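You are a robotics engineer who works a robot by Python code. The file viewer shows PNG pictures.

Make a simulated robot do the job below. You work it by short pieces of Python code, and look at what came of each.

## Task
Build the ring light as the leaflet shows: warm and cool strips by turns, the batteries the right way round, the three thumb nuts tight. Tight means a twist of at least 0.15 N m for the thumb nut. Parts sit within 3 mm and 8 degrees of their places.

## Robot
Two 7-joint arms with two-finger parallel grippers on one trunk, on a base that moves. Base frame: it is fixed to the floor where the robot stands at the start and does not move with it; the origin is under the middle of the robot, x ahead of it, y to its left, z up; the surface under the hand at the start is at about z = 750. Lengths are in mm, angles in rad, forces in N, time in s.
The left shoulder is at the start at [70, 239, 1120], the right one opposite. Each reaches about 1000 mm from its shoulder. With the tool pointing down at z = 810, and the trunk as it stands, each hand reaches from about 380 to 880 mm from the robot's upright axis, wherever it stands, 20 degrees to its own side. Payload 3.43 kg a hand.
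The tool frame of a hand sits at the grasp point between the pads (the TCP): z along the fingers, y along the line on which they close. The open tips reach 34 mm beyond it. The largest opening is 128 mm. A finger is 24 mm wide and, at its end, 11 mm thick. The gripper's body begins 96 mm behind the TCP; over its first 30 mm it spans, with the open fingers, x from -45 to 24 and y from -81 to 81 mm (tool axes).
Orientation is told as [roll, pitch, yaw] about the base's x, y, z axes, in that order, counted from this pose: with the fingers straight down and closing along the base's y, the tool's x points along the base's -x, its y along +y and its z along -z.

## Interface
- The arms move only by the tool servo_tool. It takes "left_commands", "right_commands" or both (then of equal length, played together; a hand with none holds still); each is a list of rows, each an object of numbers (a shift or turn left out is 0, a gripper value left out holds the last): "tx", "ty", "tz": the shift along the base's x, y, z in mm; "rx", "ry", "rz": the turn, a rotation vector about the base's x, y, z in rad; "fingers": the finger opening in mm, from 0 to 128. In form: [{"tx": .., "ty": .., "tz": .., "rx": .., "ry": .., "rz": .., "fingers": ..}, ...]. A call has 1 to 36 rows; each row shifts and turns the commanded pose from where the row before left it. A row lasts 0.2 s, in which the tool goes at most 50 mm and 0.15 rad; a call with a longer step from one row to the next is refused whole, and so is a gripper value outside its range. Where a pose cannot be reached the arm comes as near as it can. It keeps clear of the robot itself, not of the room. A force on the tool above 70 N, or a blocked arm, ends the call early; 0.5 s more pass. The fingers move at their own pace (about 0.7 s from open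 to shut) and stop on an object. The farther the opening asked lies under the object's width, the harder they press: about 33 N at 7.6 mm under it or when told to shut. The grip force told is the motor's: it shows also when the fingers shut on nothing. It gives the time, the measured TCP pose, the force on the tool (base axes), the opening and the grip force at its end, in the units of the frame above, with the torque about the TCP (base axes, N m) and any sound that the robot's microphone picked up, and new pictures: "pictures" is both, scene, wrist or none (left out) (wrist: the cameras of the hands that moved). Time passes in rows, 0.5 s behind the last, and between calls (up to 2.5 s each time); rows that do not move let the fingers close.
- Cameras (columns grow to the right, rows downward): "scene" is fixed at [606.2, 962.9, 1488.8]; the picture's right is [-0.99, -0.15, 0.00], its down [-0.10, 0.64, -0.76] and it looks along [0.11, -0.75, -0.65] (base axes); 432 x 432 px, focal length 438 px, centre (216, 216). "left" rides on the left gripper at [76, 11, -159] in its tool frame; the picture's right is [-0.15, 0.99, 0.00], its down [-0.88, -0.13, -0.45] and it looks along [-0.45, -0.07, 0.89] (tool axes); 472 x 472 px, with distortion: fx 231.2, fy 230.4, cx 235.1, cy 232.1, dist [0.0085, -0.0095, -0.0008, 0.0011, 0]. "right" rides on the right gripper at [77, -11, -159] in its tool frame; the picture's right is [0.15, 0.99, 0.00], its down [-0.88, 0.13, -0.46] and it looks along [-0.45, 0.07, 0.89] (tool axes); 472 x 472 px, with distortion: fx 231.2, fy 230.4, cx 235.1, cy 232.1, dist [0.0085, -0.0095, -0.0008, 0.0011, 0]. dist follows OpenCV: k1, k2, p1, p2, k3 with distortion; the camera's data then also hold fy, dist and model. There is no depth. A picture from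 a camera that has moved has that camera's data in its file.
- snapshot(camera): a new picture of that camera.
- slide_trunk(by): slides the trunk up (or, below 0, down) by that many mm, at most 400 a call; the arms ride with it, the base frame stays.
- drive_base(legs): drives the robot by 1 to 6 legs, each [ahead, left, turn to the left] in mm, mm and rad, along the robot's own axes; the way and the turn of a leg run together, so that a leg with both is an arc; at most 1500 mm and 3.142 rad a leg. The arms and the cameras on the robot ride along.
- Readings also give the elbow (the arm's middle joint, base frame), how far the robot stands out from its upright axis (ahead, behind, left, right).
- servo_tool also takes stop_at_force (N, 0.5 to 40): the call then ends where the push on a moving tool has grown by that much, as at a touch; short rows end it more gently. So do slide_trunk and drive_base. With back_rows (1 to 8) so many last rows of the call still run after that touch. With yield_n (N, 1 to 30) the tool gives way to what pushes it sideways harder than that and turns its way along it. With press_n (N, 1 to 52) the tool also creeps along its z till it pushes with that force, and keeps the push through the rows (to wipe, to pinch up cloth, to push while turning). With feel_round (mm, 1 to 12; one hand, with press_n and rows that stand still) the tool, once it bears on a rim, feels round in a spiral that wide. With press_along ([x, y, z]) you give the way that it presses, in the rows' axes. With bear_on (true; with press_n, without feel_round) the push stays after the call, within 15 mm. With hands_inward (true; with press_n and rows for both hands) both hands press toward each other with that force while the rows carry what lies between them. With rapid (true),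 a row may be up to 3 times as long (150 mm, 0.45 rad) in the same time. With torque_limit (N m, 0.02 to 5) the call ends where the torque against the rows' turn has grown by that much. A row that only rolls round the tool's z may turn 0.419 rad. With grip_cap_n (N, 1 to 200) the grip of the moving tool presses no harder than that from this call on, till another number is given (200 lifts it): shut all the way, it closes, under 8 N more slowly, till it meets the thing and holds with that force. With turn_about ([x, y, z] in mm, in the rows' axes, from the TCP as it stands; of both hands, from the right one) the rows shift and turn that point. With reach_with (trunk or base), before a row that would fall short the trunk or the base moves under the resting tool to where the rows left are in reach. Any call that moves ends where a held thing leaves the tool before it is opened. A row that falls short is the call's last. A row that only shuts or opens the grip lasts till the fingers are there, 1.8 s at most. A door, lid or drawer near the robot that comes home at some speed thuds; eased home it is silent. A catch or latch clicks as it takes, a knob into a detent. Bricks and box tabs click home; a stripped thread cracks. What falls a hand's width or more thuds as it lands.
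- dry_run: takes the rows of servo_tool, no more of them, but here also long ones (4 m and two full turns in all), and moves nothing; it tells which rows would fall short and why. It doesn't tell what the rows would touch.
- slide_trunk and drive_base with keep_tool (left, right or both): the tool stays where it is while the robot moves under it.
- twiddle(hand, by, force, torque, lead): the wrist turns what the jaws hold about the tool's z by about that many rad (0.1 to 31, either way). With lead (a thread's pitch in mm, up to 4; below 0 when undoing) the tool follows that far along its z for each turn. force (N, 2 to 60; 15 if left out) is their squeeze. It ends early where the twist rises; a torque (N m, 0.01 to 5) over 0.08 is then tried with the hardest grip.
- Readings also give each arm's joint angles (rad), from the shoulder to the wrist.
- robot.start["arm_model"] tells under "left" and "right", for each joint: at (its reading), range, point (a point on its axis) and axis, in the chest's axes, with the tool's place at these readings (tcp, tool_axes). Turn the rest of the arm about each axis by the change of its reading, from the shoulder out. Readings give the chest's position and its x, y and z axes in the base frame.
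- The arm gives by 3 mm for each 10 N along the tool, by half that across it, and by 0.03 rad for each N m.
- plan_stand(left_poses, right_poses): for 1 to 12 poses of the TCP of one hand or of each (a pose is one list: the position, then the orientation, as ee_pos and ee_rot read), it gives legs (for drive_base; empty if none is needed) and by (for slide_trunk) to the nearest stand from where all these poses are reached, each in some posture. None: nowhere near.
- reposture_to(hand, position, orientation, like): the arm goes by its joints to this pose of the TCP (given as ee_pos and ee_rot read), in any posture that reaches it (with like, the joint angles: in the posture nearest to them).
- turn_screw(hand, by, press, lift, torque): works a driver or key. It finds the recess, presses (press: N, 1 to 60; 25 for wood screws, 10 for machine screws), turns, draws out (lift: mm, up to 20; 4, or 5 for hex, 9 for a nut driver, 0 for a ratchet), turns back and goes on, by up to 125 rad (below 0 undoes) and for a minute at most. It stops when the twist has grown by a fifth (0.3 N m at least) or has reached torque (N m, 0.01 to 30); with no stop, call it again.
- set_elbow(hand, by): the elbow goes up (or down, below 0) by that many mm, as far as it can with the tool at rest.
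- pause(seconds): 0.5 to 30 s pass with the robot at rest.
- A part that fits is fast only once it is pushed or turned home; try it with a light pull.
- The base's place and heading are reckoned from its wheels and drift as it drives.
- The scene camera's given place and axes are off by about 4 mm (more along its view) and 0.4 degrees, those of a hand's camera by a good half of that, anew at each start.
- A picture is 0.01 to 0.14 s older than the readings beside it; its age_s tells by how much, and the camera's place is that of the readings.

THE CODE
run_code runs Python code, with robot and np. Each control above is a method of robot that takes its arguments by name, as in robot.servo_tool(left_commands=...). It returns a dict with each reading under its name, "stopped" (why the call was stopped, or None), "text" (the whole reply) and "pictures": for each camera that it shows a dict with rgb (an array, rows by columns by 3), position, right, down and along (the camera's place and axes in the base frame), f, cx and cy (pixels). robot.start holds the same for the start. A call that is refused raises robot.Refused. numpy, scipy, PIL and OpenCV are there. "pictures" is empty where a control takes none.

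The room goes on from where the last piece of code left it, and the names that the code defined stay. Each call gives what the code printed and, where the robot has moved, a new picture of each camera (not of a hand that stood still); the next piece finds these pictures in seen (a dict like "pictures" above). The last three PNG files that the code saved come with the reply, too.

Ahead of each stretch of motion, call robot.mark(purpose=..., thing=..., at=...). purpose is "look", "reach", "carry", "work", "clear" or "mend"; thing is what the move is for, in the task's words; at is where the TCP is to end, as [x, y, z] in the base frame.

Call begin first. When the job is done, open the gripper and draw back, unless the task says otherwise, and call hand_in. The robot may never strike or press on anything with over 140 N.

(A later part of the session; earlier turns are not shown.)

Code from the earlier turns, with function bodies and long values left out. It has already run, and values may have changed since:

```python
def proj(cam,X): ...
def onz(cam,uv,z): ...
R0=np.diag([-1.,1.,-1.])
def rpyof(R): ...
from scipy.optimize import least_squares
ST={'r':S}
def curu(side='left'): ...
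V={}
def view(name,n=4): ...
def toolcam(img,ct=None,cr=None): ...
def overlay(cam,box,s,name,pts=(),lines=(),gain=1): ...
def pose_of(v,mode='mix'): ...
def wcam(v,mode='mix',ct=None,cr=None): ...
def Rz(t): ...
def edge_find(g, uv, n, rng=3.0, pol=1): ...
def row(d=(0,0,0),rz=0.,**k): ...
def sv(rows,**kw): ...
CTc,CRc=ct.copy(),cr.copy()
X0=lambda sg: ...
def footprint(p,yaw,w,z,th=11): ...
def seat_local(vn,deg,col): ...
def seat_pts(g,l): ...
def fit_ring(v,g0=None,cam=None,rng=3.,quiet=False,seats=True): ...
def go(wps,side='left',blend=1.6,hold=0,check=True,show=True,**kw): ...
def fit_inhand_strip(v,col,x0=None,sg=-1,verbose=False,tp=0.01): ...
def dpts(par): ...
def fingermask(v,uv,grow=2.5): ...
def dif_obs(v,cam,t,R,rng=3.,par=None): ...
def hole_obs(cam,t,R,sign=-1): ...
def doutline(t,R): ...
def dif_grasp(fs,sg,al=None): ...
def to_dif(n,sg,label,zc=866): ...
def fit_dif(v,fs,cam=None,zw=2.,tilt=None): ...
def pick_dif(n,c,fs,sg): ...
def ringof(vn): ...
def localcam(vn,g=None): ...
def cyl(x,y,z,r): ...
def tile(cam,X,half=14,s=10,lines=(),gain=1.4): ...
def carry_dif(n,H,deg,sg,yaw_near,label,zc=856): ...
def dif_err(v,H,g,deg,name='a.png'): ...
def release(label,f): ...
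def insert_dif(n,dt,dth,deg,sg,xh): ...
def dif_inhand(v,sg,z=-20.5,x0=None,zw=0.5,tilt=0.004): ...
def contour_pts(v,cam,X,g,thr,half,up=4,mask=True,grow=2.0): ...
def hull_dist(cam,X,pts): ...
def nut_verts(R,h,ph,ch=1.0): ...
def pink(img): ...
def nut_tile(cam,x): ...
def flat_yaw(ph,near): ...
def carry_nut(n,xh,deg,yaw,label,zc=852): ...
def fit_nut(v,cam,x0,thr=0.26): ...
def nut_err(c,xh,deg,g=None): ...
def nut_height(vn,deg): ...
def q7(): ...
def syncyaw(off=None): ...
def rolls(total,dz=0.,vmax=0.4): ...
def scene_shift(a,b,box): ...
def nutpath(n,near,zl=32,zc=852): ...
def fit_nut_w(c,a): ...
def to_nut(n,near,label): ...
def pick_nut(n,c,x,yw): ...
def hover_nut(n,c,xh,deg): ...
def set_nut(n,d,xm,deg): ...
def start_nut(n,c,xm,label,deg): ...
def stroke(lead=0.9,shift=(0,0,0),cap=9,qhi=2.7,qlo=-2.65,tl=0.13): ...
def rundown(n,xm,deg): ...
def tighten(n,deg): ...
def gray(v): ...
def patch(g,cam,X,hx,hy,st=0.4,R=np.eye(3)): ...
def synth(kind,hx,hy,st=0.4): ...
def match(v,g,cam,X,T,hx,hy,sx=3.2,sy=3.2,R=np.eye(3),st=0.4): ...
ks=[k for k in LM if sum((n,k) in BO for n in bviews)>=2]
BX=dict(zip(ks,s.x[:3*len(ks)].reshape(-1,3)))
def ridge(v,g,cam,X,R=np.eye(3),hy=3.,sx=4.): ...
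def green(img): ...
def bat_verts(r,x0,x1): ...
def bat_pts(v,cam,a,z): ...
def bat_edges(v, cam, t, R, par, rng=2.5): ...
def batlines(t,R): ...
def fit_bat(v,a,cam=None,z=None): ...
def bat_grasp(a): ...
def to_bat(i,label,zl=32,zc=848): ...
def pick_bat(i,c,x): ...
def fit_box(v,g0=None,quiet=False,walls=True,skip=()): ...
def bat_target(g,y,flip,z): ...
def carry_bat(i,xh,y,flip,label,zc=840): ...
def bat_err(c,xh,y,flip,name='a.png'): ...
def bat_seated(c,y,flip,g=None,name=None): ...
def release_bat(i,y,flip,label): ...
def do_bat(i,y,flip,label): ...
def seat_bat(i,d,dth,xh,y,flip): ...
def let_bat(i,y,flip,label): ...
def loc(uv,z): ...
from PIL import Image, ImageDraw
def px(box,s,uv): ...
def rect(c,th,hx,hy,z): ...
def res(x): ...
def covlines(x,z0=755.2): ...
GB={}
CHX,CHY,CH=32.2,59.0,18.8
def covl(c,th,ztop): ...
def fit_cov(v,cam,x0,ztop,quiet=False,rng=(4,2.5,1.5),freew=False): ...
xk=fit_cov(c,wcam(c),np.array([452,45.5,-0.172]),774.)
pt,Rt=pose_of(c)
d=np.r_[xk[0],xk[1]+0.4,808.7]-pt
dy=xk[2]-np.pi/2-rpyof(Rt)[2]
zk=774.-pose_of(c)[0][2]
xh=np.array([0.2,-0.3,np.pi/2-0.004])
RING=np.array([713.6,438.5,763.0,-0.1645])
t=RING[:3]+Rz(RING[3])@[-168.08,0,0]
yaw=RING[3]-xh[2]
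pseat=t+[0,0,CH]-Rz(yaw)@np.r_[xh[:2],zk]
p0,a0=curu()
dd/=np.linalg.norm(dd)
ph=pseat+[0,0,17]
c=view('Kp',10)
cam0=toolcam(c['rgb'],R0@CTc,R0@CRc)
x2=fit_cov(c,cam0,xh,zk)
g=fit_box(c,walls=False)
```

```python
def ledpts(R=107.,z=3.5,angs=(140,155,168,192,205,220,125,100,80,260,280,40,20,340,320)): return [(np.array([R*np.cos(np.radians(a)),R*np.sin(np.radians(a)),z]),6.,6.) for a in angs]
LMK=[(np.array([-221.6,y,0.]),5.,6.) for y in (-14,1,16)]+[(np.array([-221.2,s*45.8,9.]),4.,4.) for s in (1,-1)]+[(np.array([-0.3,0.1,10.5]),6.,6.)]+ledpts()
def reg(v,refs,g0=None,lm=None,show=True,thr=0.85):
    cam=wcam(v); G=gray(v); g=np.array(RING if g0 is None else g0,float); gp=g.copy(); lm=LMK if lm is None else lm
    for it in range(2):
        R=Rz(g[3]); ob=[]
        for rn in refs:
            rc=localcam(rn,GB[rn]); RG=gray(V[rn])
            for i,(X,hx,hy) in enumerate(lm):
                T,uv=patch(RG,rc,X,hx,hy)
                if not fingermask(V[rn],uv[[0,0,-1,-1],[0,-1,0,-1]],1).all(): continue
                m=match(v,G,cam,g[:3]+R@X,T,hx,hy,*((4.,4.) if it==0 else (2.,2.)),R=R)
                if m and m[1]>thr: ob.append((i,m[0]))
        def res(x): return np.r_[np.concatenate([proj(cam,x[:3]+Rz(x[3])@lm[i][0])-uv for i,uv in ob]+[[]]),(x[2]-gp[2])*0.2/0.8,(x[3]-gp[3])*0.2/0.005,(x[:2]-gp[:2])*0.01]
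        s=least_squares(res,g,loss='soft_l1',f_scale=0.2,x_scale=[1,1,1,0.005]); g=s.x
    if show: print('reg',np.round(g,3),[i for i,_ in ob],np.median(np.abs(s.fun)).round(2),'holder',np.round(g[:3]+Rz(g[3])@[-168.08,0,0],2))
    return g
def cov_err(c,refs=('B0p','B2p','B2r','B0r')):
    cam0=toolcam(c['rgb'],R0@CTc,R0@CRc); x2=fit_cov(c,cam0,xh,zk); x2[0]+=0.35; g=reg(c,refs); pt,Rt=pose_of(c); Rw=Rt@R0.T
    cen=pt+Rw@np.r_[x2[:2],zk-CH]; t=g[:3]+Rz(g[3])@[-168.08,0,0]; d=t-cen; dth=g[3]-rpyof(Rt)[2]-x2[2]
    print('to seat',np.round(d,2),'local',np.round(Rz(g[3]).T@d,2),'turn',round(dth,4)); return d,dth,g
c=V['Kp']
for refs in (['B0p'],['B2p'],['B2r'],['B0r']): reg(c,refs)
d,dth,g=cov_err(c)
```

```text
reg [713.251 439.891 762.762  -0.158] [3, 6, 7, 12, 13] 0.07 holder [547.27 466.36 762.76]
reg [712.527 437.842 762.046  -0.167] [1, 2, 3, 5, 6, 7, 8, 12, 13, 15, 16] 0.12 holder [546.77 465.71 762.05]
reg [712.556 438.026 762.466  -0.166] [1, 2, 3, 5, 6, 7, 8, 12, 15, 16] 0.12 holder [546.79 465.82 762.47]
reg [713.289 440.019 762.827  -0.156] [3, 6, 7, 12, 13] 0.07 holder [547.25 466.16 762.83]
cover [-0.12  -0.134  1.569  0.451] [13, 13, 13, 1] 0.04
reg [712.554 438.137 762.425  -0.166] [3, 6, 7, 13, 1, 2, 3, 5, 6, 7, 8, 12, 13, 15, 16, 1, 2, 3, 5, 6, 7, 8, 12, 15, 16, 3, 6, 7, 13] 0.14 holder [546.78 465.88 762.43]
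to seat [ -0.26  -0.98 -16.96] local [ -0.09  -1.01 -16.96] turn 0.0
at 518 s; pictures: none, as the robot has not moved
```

```python
r=sv([row([d[0]*0.6,d[1]*0.6,-2.0]),row([d[0]*0.3,d[1]*0.3,-2.0])]+[row([0,0,-1.6])]*9,stop_at_force=4)
c=view('Ki',8); d,dth,g=cov_err(c)
overlay(wcam(c),(140,110,330,290),6,'a.png',gain=1.5);
```

```text
t 520.5 stop stopped in row 11 (left hand): the force on the tool changed by as much as was asked; the commanded pose now lies on the row's line, as far along as the tool got pos [546.9, 466.7, 818.0] rot [0.002, -0.001, -1.736] F [0.0, 0.5, 0.3] M [0.08, -0.05, 0.02] w 11.2 gf 12.5
   q [1.107, 1.566, -1.299, 2.053, 1.475, -1.396, -1.068] chest [49.6, 5.5, 1121.3] base [47.1, 7.1, -0.172]
    left joints allow a turn about the tool's z of : [1.92, -4.014]
    heard : snap
    stopped in row 11 (left hand) : the force on the tool changed by as much as was asked; the commanded pose now lies on the row's line, as far along as the tool got
cover [-0.085 -0.192  1.569  0.441] [13, 13, 13, 1] 0.05
reg [713.416 437.258 763.989  -0.165] [3, 6, 7, 13, 1, 2, 3, 5, 6, 7, 8, 12, 13, 1, 2, 3, 5, 6, 7, 8, 12, 3, 6, 7, 13] 0.16 holder [547.63 464.94 763.99]
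to seat [-0.16 -0.23 -0.32] local [-0.12 -0.25 -0.32] turn 0.0005
at 521 s; pictures: scene, left, a.png
```

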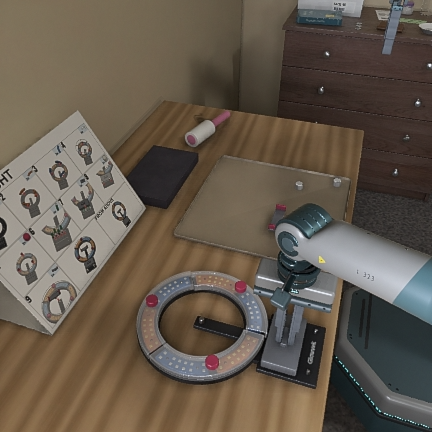

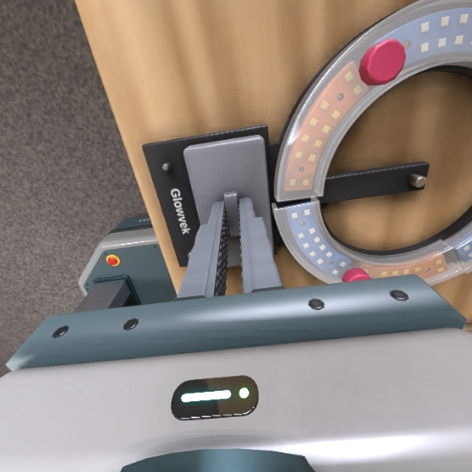

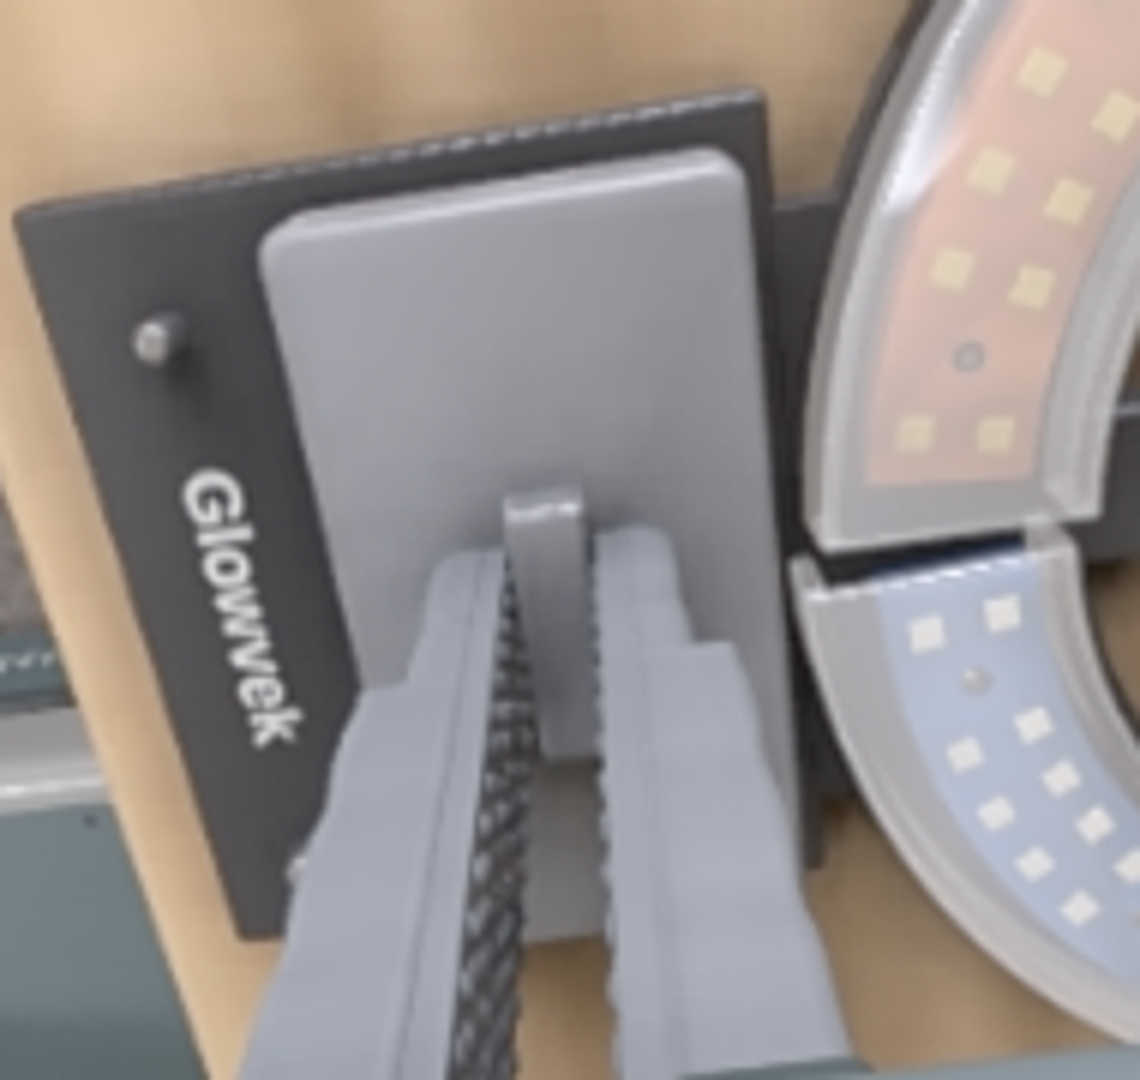

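```python
GB['Ki']=g
names=['N3h','N2h','C1h','w1a','w1b','w1g','Kh','Kg']
rowsI=[]
for X in ([524,-62,765],[418,-96,765]):
    t=[tile(wcam(V[n]),np.array(X,float),half=27,s=7,gain=1.1) for n in names]
    rowsI+= [np.hstack(t[:4]),np.hstack(t[4:])]
Image.fromarray(np.vstack(rowsI[:2])).save('a.png'); Image.fromarray(np.vstack(rowsI[2:])).save('b.png')
```

```text
at 521 s; pictures: a.png, b.png
```

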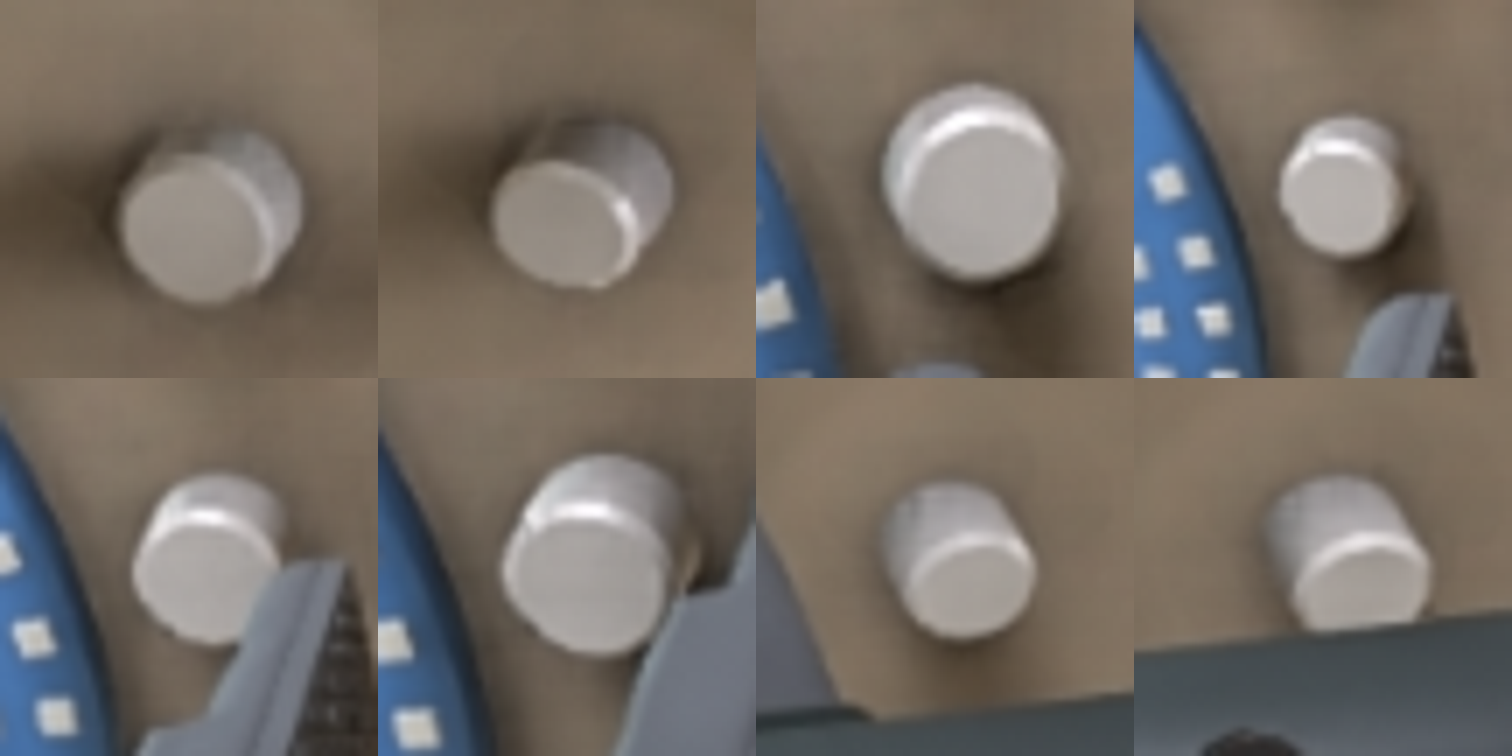

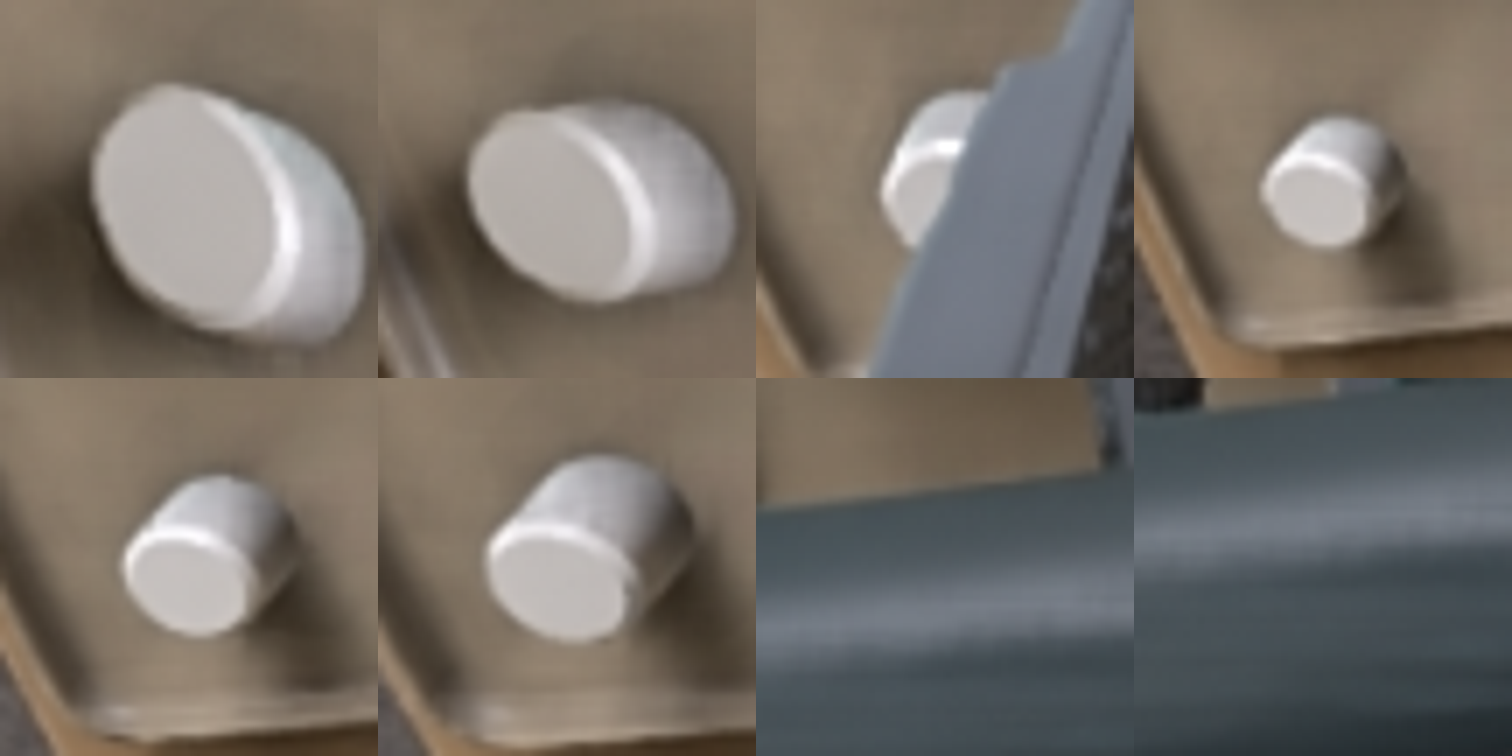

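```python
from scipy.spatial import ConvexHull
def neutral(v):
    a=np.asarray(v['rgb'],float); return a[...,2]-0.72*a[...,0]
def cylhull(cam,c,r,z0,z1,n=60):
    an=np.linspace(0,2*np.pi,n,endpoint=False); C=np.c_[c[0]+r*np.cos(an),c[1]+r*np.sin(an)]
    P=np.vstack([np.c_[C,np.full(n,z0)],np.c_[C,np.full(n,z1)]]); uv=proj(cam,P); h=ConvexHull(uv).vertices; return uv[h]
def hull_samples(H,step=1.2):
    H=np.vstack([H,H[:1]]); s=np.r_[0,np.cumsum(np.linalg.norm(np.diff(H,axis=0),axis=1))]; t=np.arange(0,s[-1],step)
    f=lambda t:np.c_[np.interp(t%s[-1],s,H[:,0]),np.interp(t%s[-1],s,H[:,1])]
    p=f(t); tt=f(t+0.8)-f(t-0.8); n=np.c_[tt[:,1],-tt[:,0]]; n/=np.linalg.norm(n,axis=1)[:,None]; n*=np.sign(((p-p.mean(0))*n).sum(1))[:,None]; return p,n
def sdist(H,q):
    e=np.roll(H,-1,0)-H; n=np.c_[e[:,1],-e[:,0]]; n/=np.linalg.norm(n,axis=1)[:,None]+1e-12; n*=np.sign(((H-H.mean(0))*n).sum(1))[:,None]
    return ((q[:,None,:]-H[None])*n[None]).sum(2).max(1)
def knob_obs(v,cam,c,r,z0,z1,rng,img=None,thr=2):
    p,n=hull_samples(cylhull(cam,c,r,z0,z1)); ok=fingermask(v,p,3.); off,st=edge_find(neutral(v) if img is None else img,p[ok],n[ok],rng,-1)
    return (p[ok]+off[:,None]*n[ok])[st>thr]
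KN={}
for k,X,ns in ((0,[524,-62],['N3h','N2h','C1h','w1a','w1b','Kh']),(1,[418,-96],['N3h','N2h','w1a','w1b','w1g'])):
    x=np.r_[X,10.,771.,np.zeros(2*len(ns))]
    for rng in (6,3,2):
        ob=[knob_obs(V[n],wcam(V[n]),x[:2]+x[4+2*i:6+2*i],x[2],755.2,x[3],rng) for i,n in enumerate(ns)]
        s=least_squares(lambda x:np.r_[np.concatenate([sdist(cylhull(wcam(V[n]),x[:2]+x[4+2*i:6+2*i],x[2],755.2,x[3]),ob[i]) for i,n in enumerate(ns)]),x[4:]*1.0],x,loss='soft_l1',f_scale=0.3); x=s.x
    KN[k]=x[:4]; print(k,np.round(x,2),np.median(np.abs(s.fun)))
    t=[tile(wcam(V[n]),np.r_[x[:2],765],half=22,s=7,gain=1.1,lines=[cyl(*(x[:2]+x[4+2*i:6+2*i]),z,x[2]) for z in (755.2,x[3])]) for i,n in enumerate(ns)]
    Image.fromarray(np.hstack(t)).save('ab'[k]+'.png')
```

```text
0 [526.84 -61.47  10.26 770.01   0.25   0.87  -0.49  -0.3    0.62  -0.14  -0.16   0.31   0.27  -0.05  -0.57  -0.12] 0.17302154327300673
1 [419.92 -94.02  10.29 770.15   0.07   0.84  -0.69  -0.09  -0.25   0.19   0.39  -0.25   0.19  -0.2 ] 0.19044601555451954
at 521 s; pictures: a.png, b.png
```

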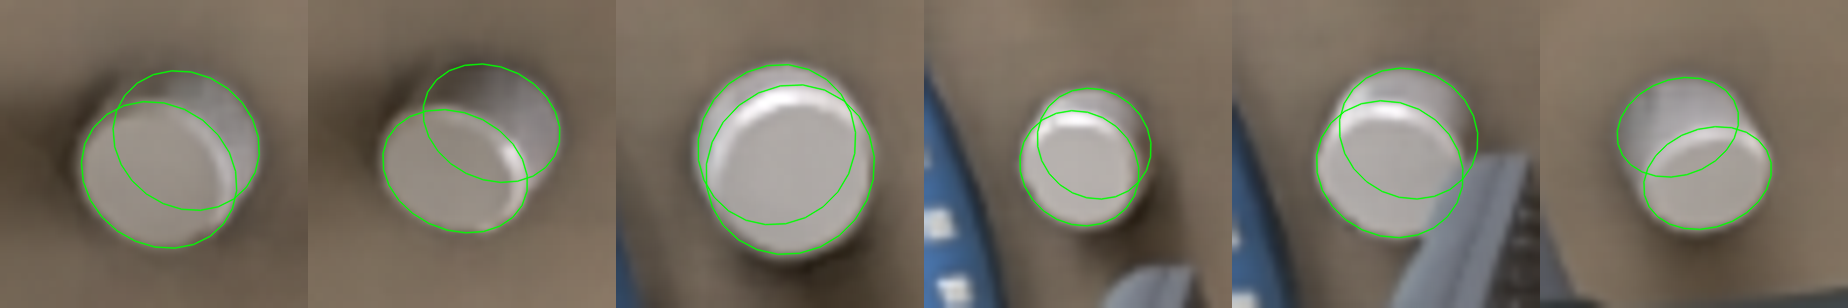

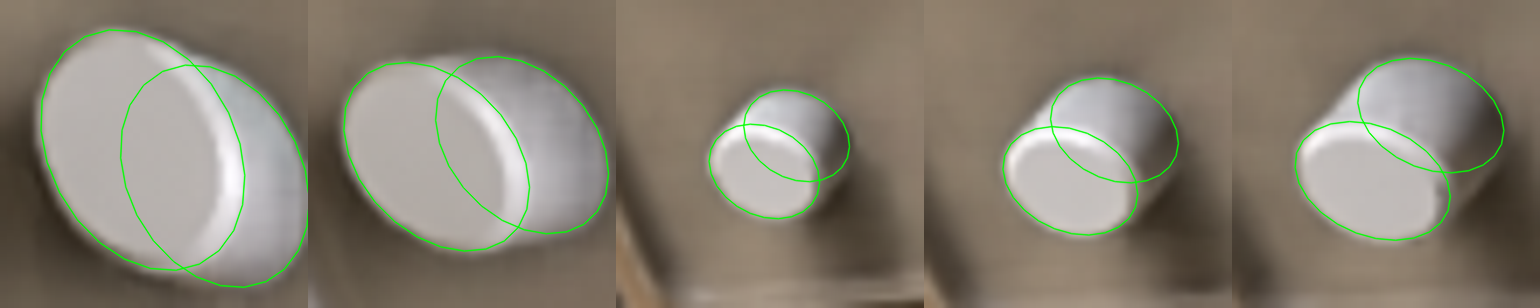

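```python
overlay(wcam(V['N2h']),(0,70,200,290),5,'a.png',lines=footprint(KN[1][:2],-0.165,33,762)+footprint(KN[0][:2],-0.165,33,762),gain=1.3)
overlay(wcam(V['w1b']),(70,180,220,300),7,'b.png',lines=footprint(KN[1][:2],-0.165,33,762)+footprint(KN[0][:2],-0.165,33,762),gain=1.3)
p0,a0=curu()
for k in (0,1):
    for yw in (-0.165,-0.9):
        d=np.r_[KN[k][:2],791]-p0
        print(k,yw,robot.dry_run(left_commands=[row([0,0,40]),row([d[0],d[1],0],yw-a0[2]),row([0,0,d[2]-40])])['text'][:400])
```

```text
0 -0.165 every row is in reach
0 -0.9 every row is in reach
1 -0.165 every row is in reach
1 -0.9 every row is in reach
at 521 s; pictures: scene, a.png, b.png
```

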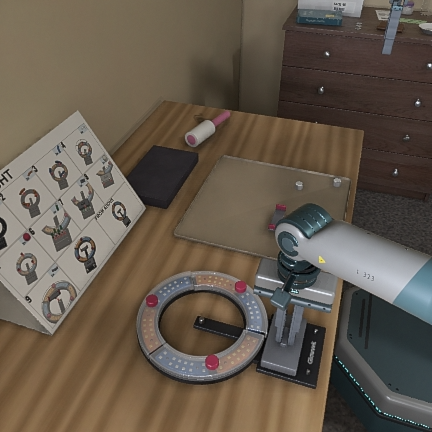

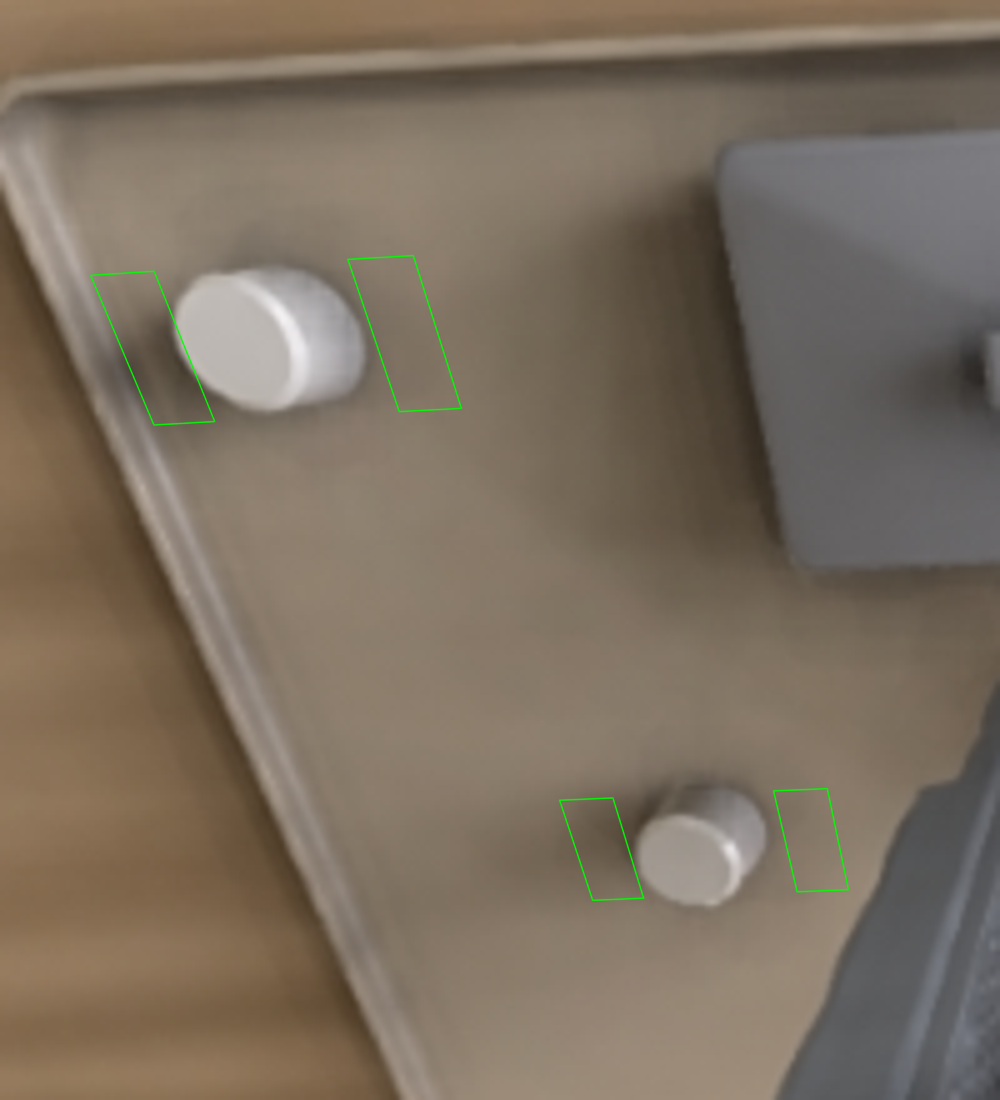

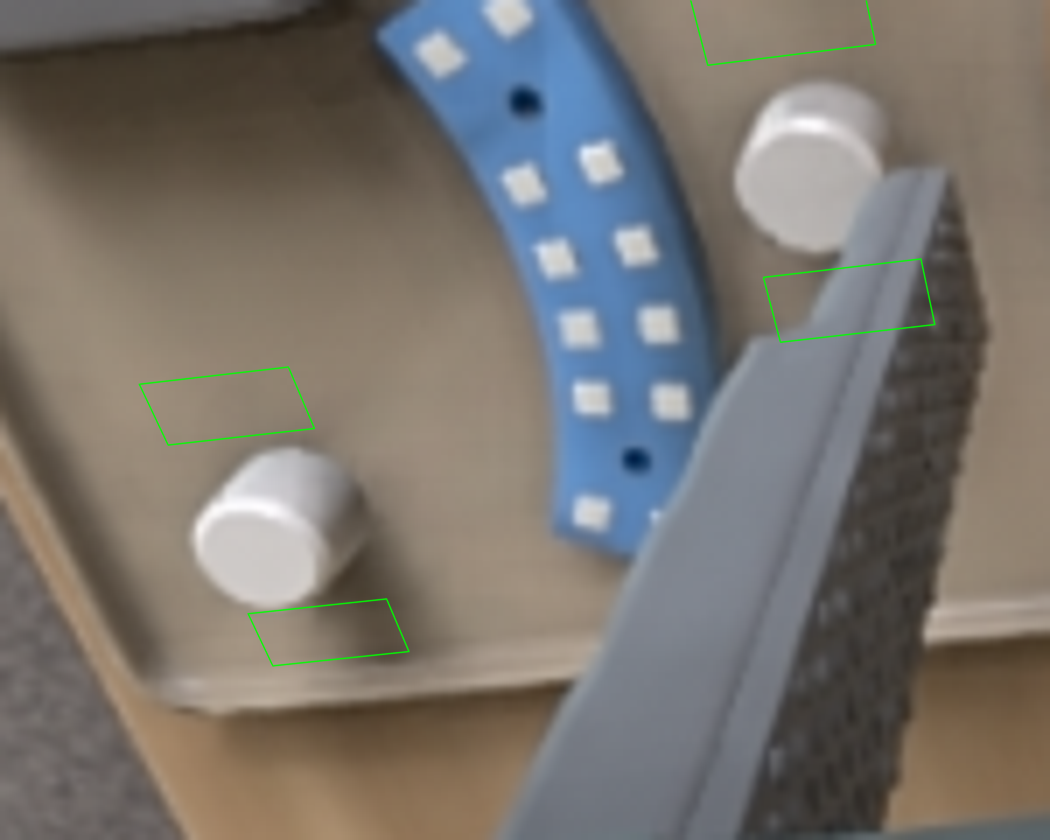

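```python
KR,KH=10.2,15.0
def fit_knob(v,cam,x0,z0,rngs=(5,2.5,1.5),img=None,thr=2,quiet=False):
    x=np.array(x0[:2],float)
    for rng in rngs:
        ob=knob_obs(v,cam,x,KR,z0,z0+KH,rng,img,thr)
        s=least_squares(lambda y:np.r_[sdist(cylhull(cam,y,KR,z0,z0+KH),ob),(y-x0[:2])*0.05],x,loss='soft_l1',f_scale=0.3); x=s.x
    if not quiet: print('knob',np.round(x,2),len(ob),np.median(np.abs(s.fun)).round(2))
    return x
def to_knob(k,label,yw=-0.165,zl=22):
    g=KN[k][:2]; p0,a0=curu(); dd=np.r_[g,0]-p0; dd[2]=0; dd/=np.linalg.norm(dd)
    robot.mark(purpose='reach',thing=label,at=[float(g[0]),float(g[1]),791.])
    r=go([dict(p=p0+[0,0,zl],v=20),dict(p=np.r_[(p0+10*dd)[:2],max(850,p0[2]+zl+4)]),dict(p=np.r_[g-8*dd[:2],846],a=[0,0,yw],f=31.),dict(p=np.r_[g,832],v=30),dict(p=np.r_[g,814],v=20)],blend=1.8,hold=1)
    c=view('O%dh'%k,6); x=fit_knob(c,wcam(c),g,755.2)
    overlay(wcam(c),(170,150,300,270),8,'a.png',lines=[cyl(*x,z,KR) for z in (755.2,770.2)]+footprint(x,yw,31,762),gain=1.3); return c,x
release('cover',26.)
c=view('Kr',6); overlay(wcam(c),(140,110,330,290),5,'b.png',lines=covl((GB['Ki'][:3]+Rz(GB['Ki'][3])@[-168.08,0,0]),GB['Ki'][3],GB['Ki'][2]+CH),gain=1.5)
c,x=to_knob(0,'knob 1')
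```

```text
t 521.1 stop None pos [546.7, 466.7, 818.0] rot [0.002, -0.001, -1.736] F [-0.3, 0.2, 0.5] M [0.01, 0.02, 0.02] w 26.3 gf 0.1
   q [1.107, 1.566, -1.299, 2.053, 1.475, -1.398, -1.068] chest [49.6, 5.4, 1121.4] base [47.1, 7.1, -0.172]
    left_mean force : [-0.17, 0.25, 0.08]
    right_mean force : [-0.05, 0.18, 0.11]
    left joints allow a turn about the tool's z of : [1.92, -4.014]
t 524.8 stop None pos [525.2, -62.2, 812.9] rot [0.001, -0.006, -0.167] F [0.0, 0.3, -0.3] M [-0.03, -0.02, -0.01] w 31.5 gf 0.0
   q [1.302, 0.339, -1.456, 2.007, 1.34, -1.698, 1.642] chest [51.1, 4.1, 1122.4] base [47.0, 7.1, -0.172]
    left joints allow a turn about the tool's z of : [4.712, -1.396]
   rows 17 err [-1.64 -0.73 -1.1 ] [ 0.001 -0.006 -0.002]
knob [525.48 -60.87] 50 0.2
at 525 s; pictures: scene, left, b.png, a.png
```

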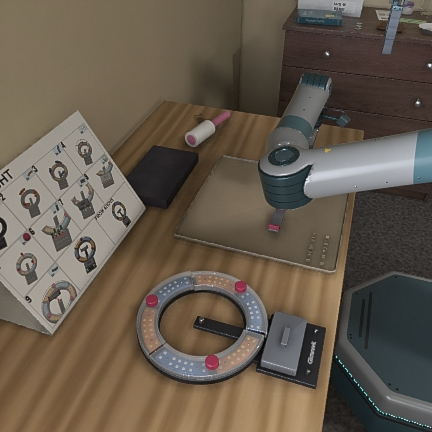

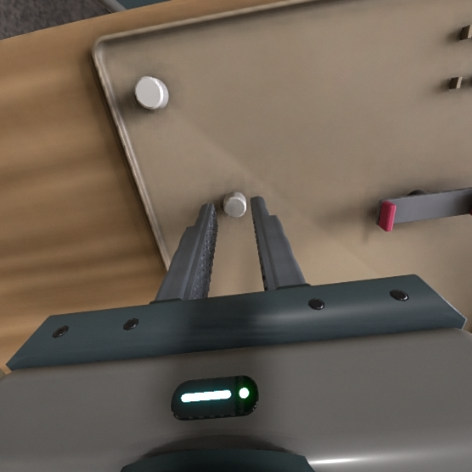

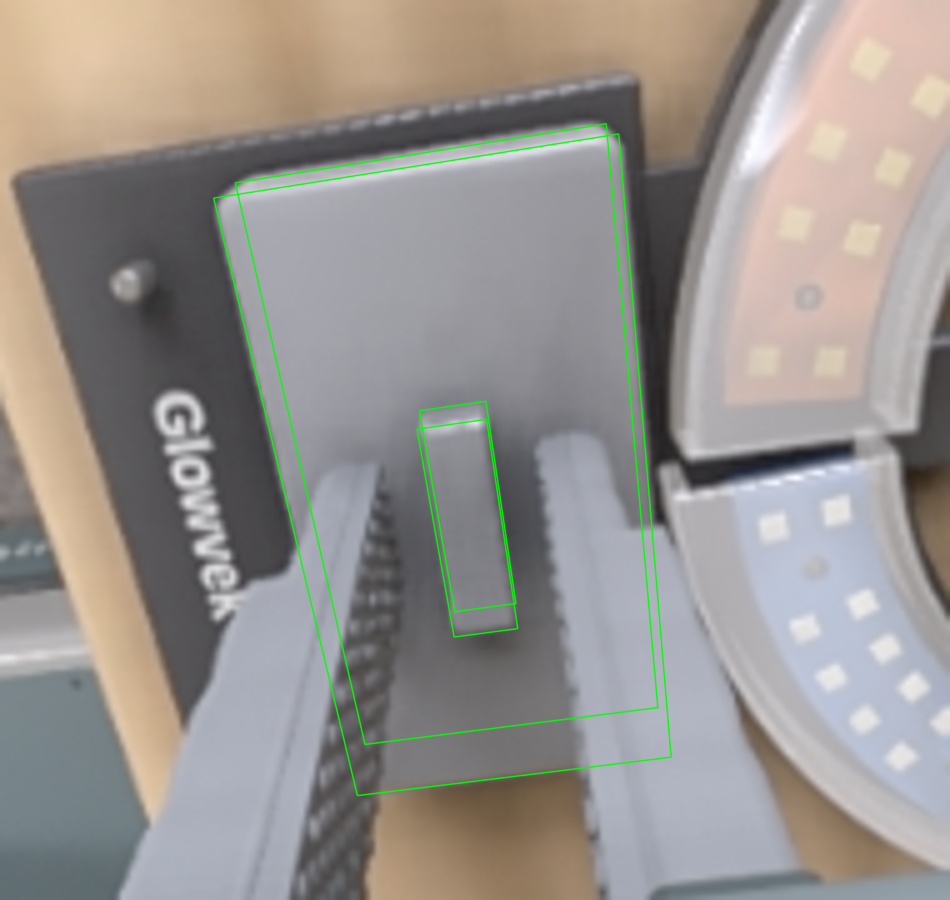

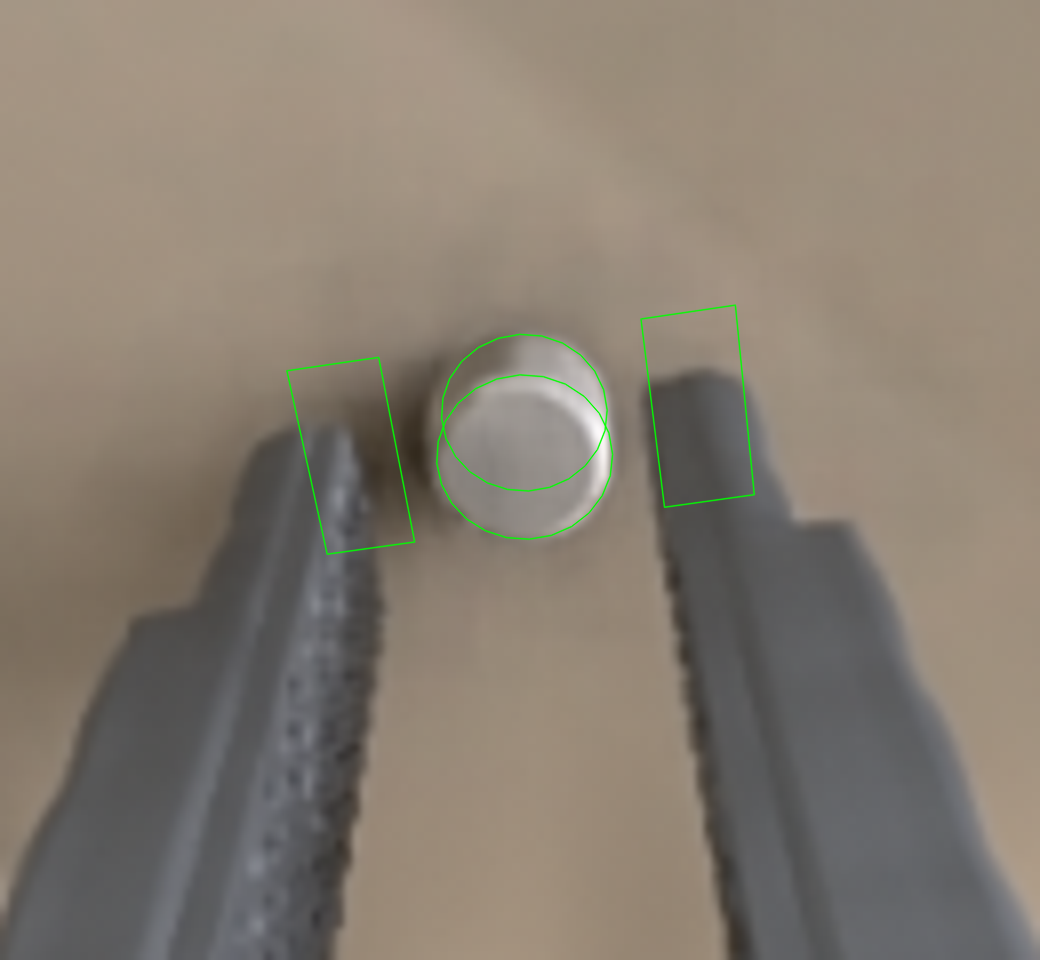

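```python
def pick_knob(k,c,x):
    pt,Rt=pose_of(c); d=np.r_[x,790.8]-pt; print('descend',np.round(d,2)); assert np.linalg.norm(d[:2])<5 and -30<d[2]<-15
    r=sv([row([d[0]*0.6,d[1]*0.6,d[2]*0.25]),row([d[0]*0.4,d[1]*0.4,d[2]*0.33]),row([0,0,d[2]*0.28]),row([0,0,d[2]*0.14]),row(),row(fingers=0.),row(),row()],grip_cap_n=15)
    c=view('O%dg'%k,8); z=755.2-pose_of(c)[0][2]; cam0=toolcam(c['rgb'],R0@CTc,R0@CRc); xh=fit_knob(c,cam0,np.zeros(2),z); print(z)
    overlay(cam0,(190,170,280,260),9,'b.png',lines=[cyl(*xh,zz,KR) for zz in (z,z+KH)],gain=1.3)
    return np.r_[xh,z]
def carry_knob(k,xh,sg,label,yaw=-0.165):
    t=RING[:3]+Rz(RING[3])@[-221.2,sg*45.8,0]; ps=t-Rz(yaw)@xh; p0,a0=curu(); dd=ps-p0; dd[2]=0; dd/=np.linalg.norm(dd); ph=ps+[0,0,14.5]; print(ps)
    robot.mark(purpose='carry',thing=label,at=[float(x) for x in ps])
    r=go([dict(p=p0+[0,0,24],v=16),dict(p=np.r_[(p0+10*dd)[:2],844],v=25),dict(p=np.r_[(ps-8*dd)[:2],852],a=[0,0,yaw],v=42),dict(p=ph+[0,0,22],v=16),dict(p=ph,v=11)],blend=2.0,hold=1)
    if r['stopped']: return None
    return view('O%dp'%k,10)
xh=pick_knob(0,c,x)
if 17<ST['r']['left_grip_width']<22:
    c=carry_knob(0,xh,1,'knob 1')
    g=fit_box(c,walls=False)
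    overlay(wcam(c),(110,140,310,290),6,'a.png',pts=[g[:3]+Rz(g[3])@X for X in [BX[k] for k in ks if k[0]=='t']+[[-221.2,-45.8,9.5]]],gain=1.6)
```

```text
descend [ -0.55   1.81 -22.54]
t 527.3 stop None pos [527.3, -61.2, 791.3] rot [0.003, -0.001, -0.165] F [-0.1, 0.1, -0.4] M [0.02, 0.03, -0.02] w 20.7 gf 13.9
   q [1.269, 0.344, -1.478, 1.995, 1.3, -1.677, 1.63] chest [51.1, 4.2, 1122.4] base [47.1, 7.1, -0.172]
    left_mean force : [-0.07, -0.15, -0.2]
    right_mean force : [-0.14, 0.02, 0.08]
    left joints allow a turn about the tool's z of : [4.712, -1.396]
knob [0.75 2.82] 10 0.28
-36.47863294547801
[501.68510686 517.24321252 799.47863295]
t 532.2 stop None pos [501.6, 516.6, 812.9] rot [0.001, -0.001, -0.165] F [-0.1, 0.5, 0.2] M [0.01, -0.03, -0.02] w 20.7 gf 13.5
   q [1.101, 1.723, -1.372, 2.077, 1.499, -1.3, 0.379] chest [49.2, 5.5, 1120.2] base [47.1, 7.1, -0.172]
    left joints allow a turn about the tool's z of : [3.316, -2.618]
   rows 23 err [-0.09 -0.64 -1.08] [ 0.001 -0.001  0.   ]
box [712.758 438.639 762.998  -0.165] 1 0 0.0 holder centre [546.95 466.16 763.  ]
at 532 s; pictures: scene, left, b.png, a.png
```

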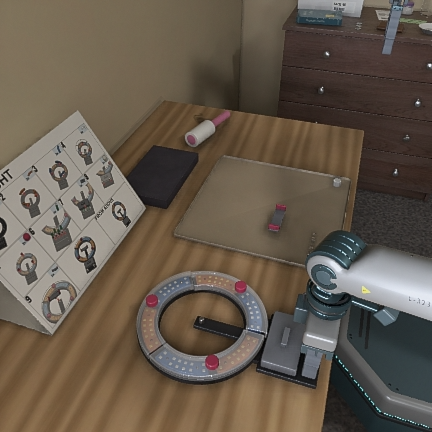

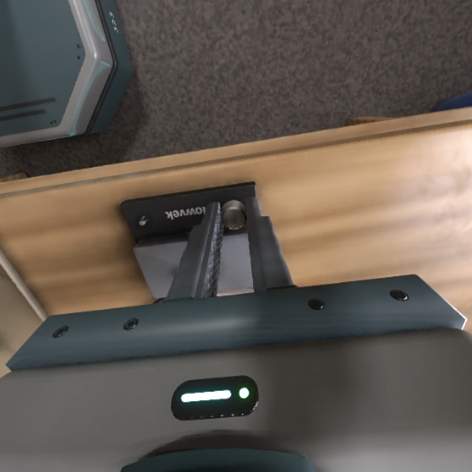

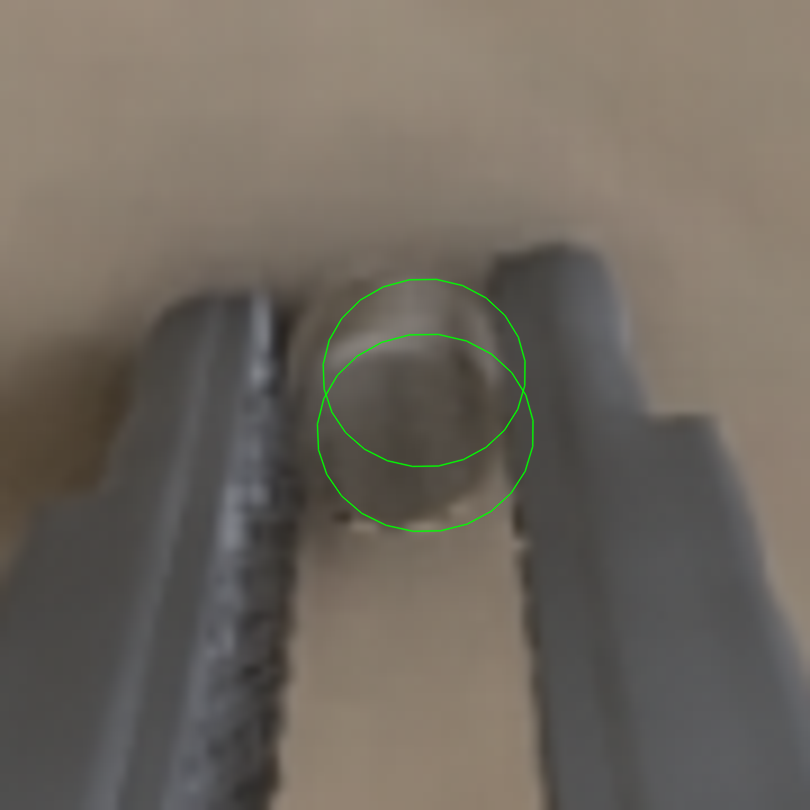

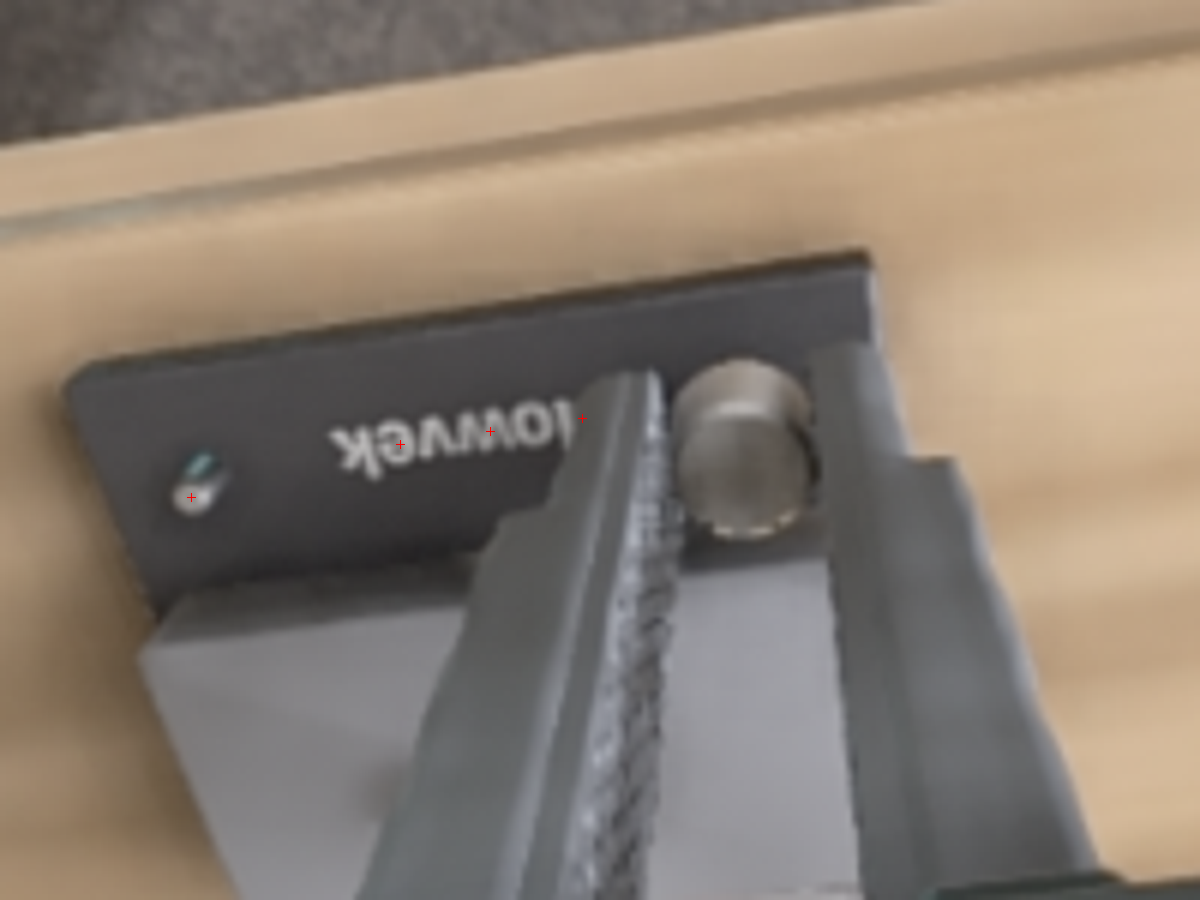

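```python
def shaft_tip(v,cam,X):
    # centroid of the bright top
    G=gray(v); P,uv=patch(G,cam,X,5,5,0.25); A,B=np.meshgrid(np.arange(-5,5.01,0.25),np.arange(-5,5.01,0.25),indexing='ij')
    bg=np.percentile(P,30); w=np.clip((P-bg)/(0.6*(np.percentile(P,95)-bg))-0.5,0,0.5); return X+[(w*A).sum()/w.sum(),(w*B).sum()/w.sum(),0]
LMT=[(np.array([-221.6,y,0.]),5.,4.5) for y in (-18,-12,-6,0,6,12,18)]
def knob_err(c,xh,sg,refs=('Kp','Ki','N2f','B0p','B2p'),name='a.png'):
    cam0=toolcam(c['rgb'],R0@CTc,R0@CRc); x2=fit_knob(c,cam0,np.array([xh[0],0.]),xh[2],rngs=(2.5,1.5,1.5),img=gray(c),thr=5)
    g=reg(c,refs,lm=LMT,thr=0.8); pt,Rt=pose_of(c); Rw=Rt@R0.T; cen=pt+Rw@np.r_[x2,xh[2]]; R=Rz(g[3]); t=g[:3]+R@[-221.2,sg*45.8,0]; d=t-cen
    print('to seat',np.round(d,2),'local',np.round(R.T@d,2)); cam=wcam(c); o=g[:3]+R@[-221.2,-sg*45.8,0]
    if name: overlay(cam,(130,165,335,260) if sg>0 else (180,150,385,260),7,name,lines=[cyl(*cen[:2],zz,KR) for zz in (cen[2],cen[2]+KH)]+[cyl(*o[:2],o[2]+zz,3) for zz in (0,9.5)],gain=1.8)
    return d,g,x2
GB['Kp']=reg(V['Kp'],('B0p','B2p','B2r','B0r'))
d,g,x2=knob_err(c,xh,1)
for rf in ('Kp','Ki','N2f','B0p','B2p'): reg(c,[rf],lm=LMT,thr=0.8)
```

```text
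reg [712.554 438.137 762.425  -0.166] [3, 6, 7, 13, 1, 2, 3, 5, 6, 7, 8, 12, 13, 15, 16, 1, 2, 3, 5, 6, 7, 8, 12, 15, 16, 3, 6, 7, 13] 0.14 holder [546.78 465.88 762.43]
knob [0.1  0.23] 28 0.65
reg [712.572 438.833 762.951  -0.164] [1, 0, 1] 0.02 holder [546.76 466.35 762.95]
to seat [  0.89   2.94 -14.15] local [  0.4    3.05 -14.15]
reg [713.6   438.5   763.     -0.164] [] 0.0 holder [547.79 466.02 763.  ]
reg [712.488 438.481 762.999  -0.164] [1] 0.0 holder [546.68 466.01 763.  ]
reg [712.563 438.954 762.99   -0.164] [0, 1] 0.01 holder [546.75 466.47 762.99]
reg [713.6   438.5   763.     -0.164] [] 0.0 holder [547.79 466.02 763.  ]
reg [713.6   438.5   763.     -0.164] [] 0.0 holder [547.79 466.02 763.  ]
at 532 s; pictures: a.png
```

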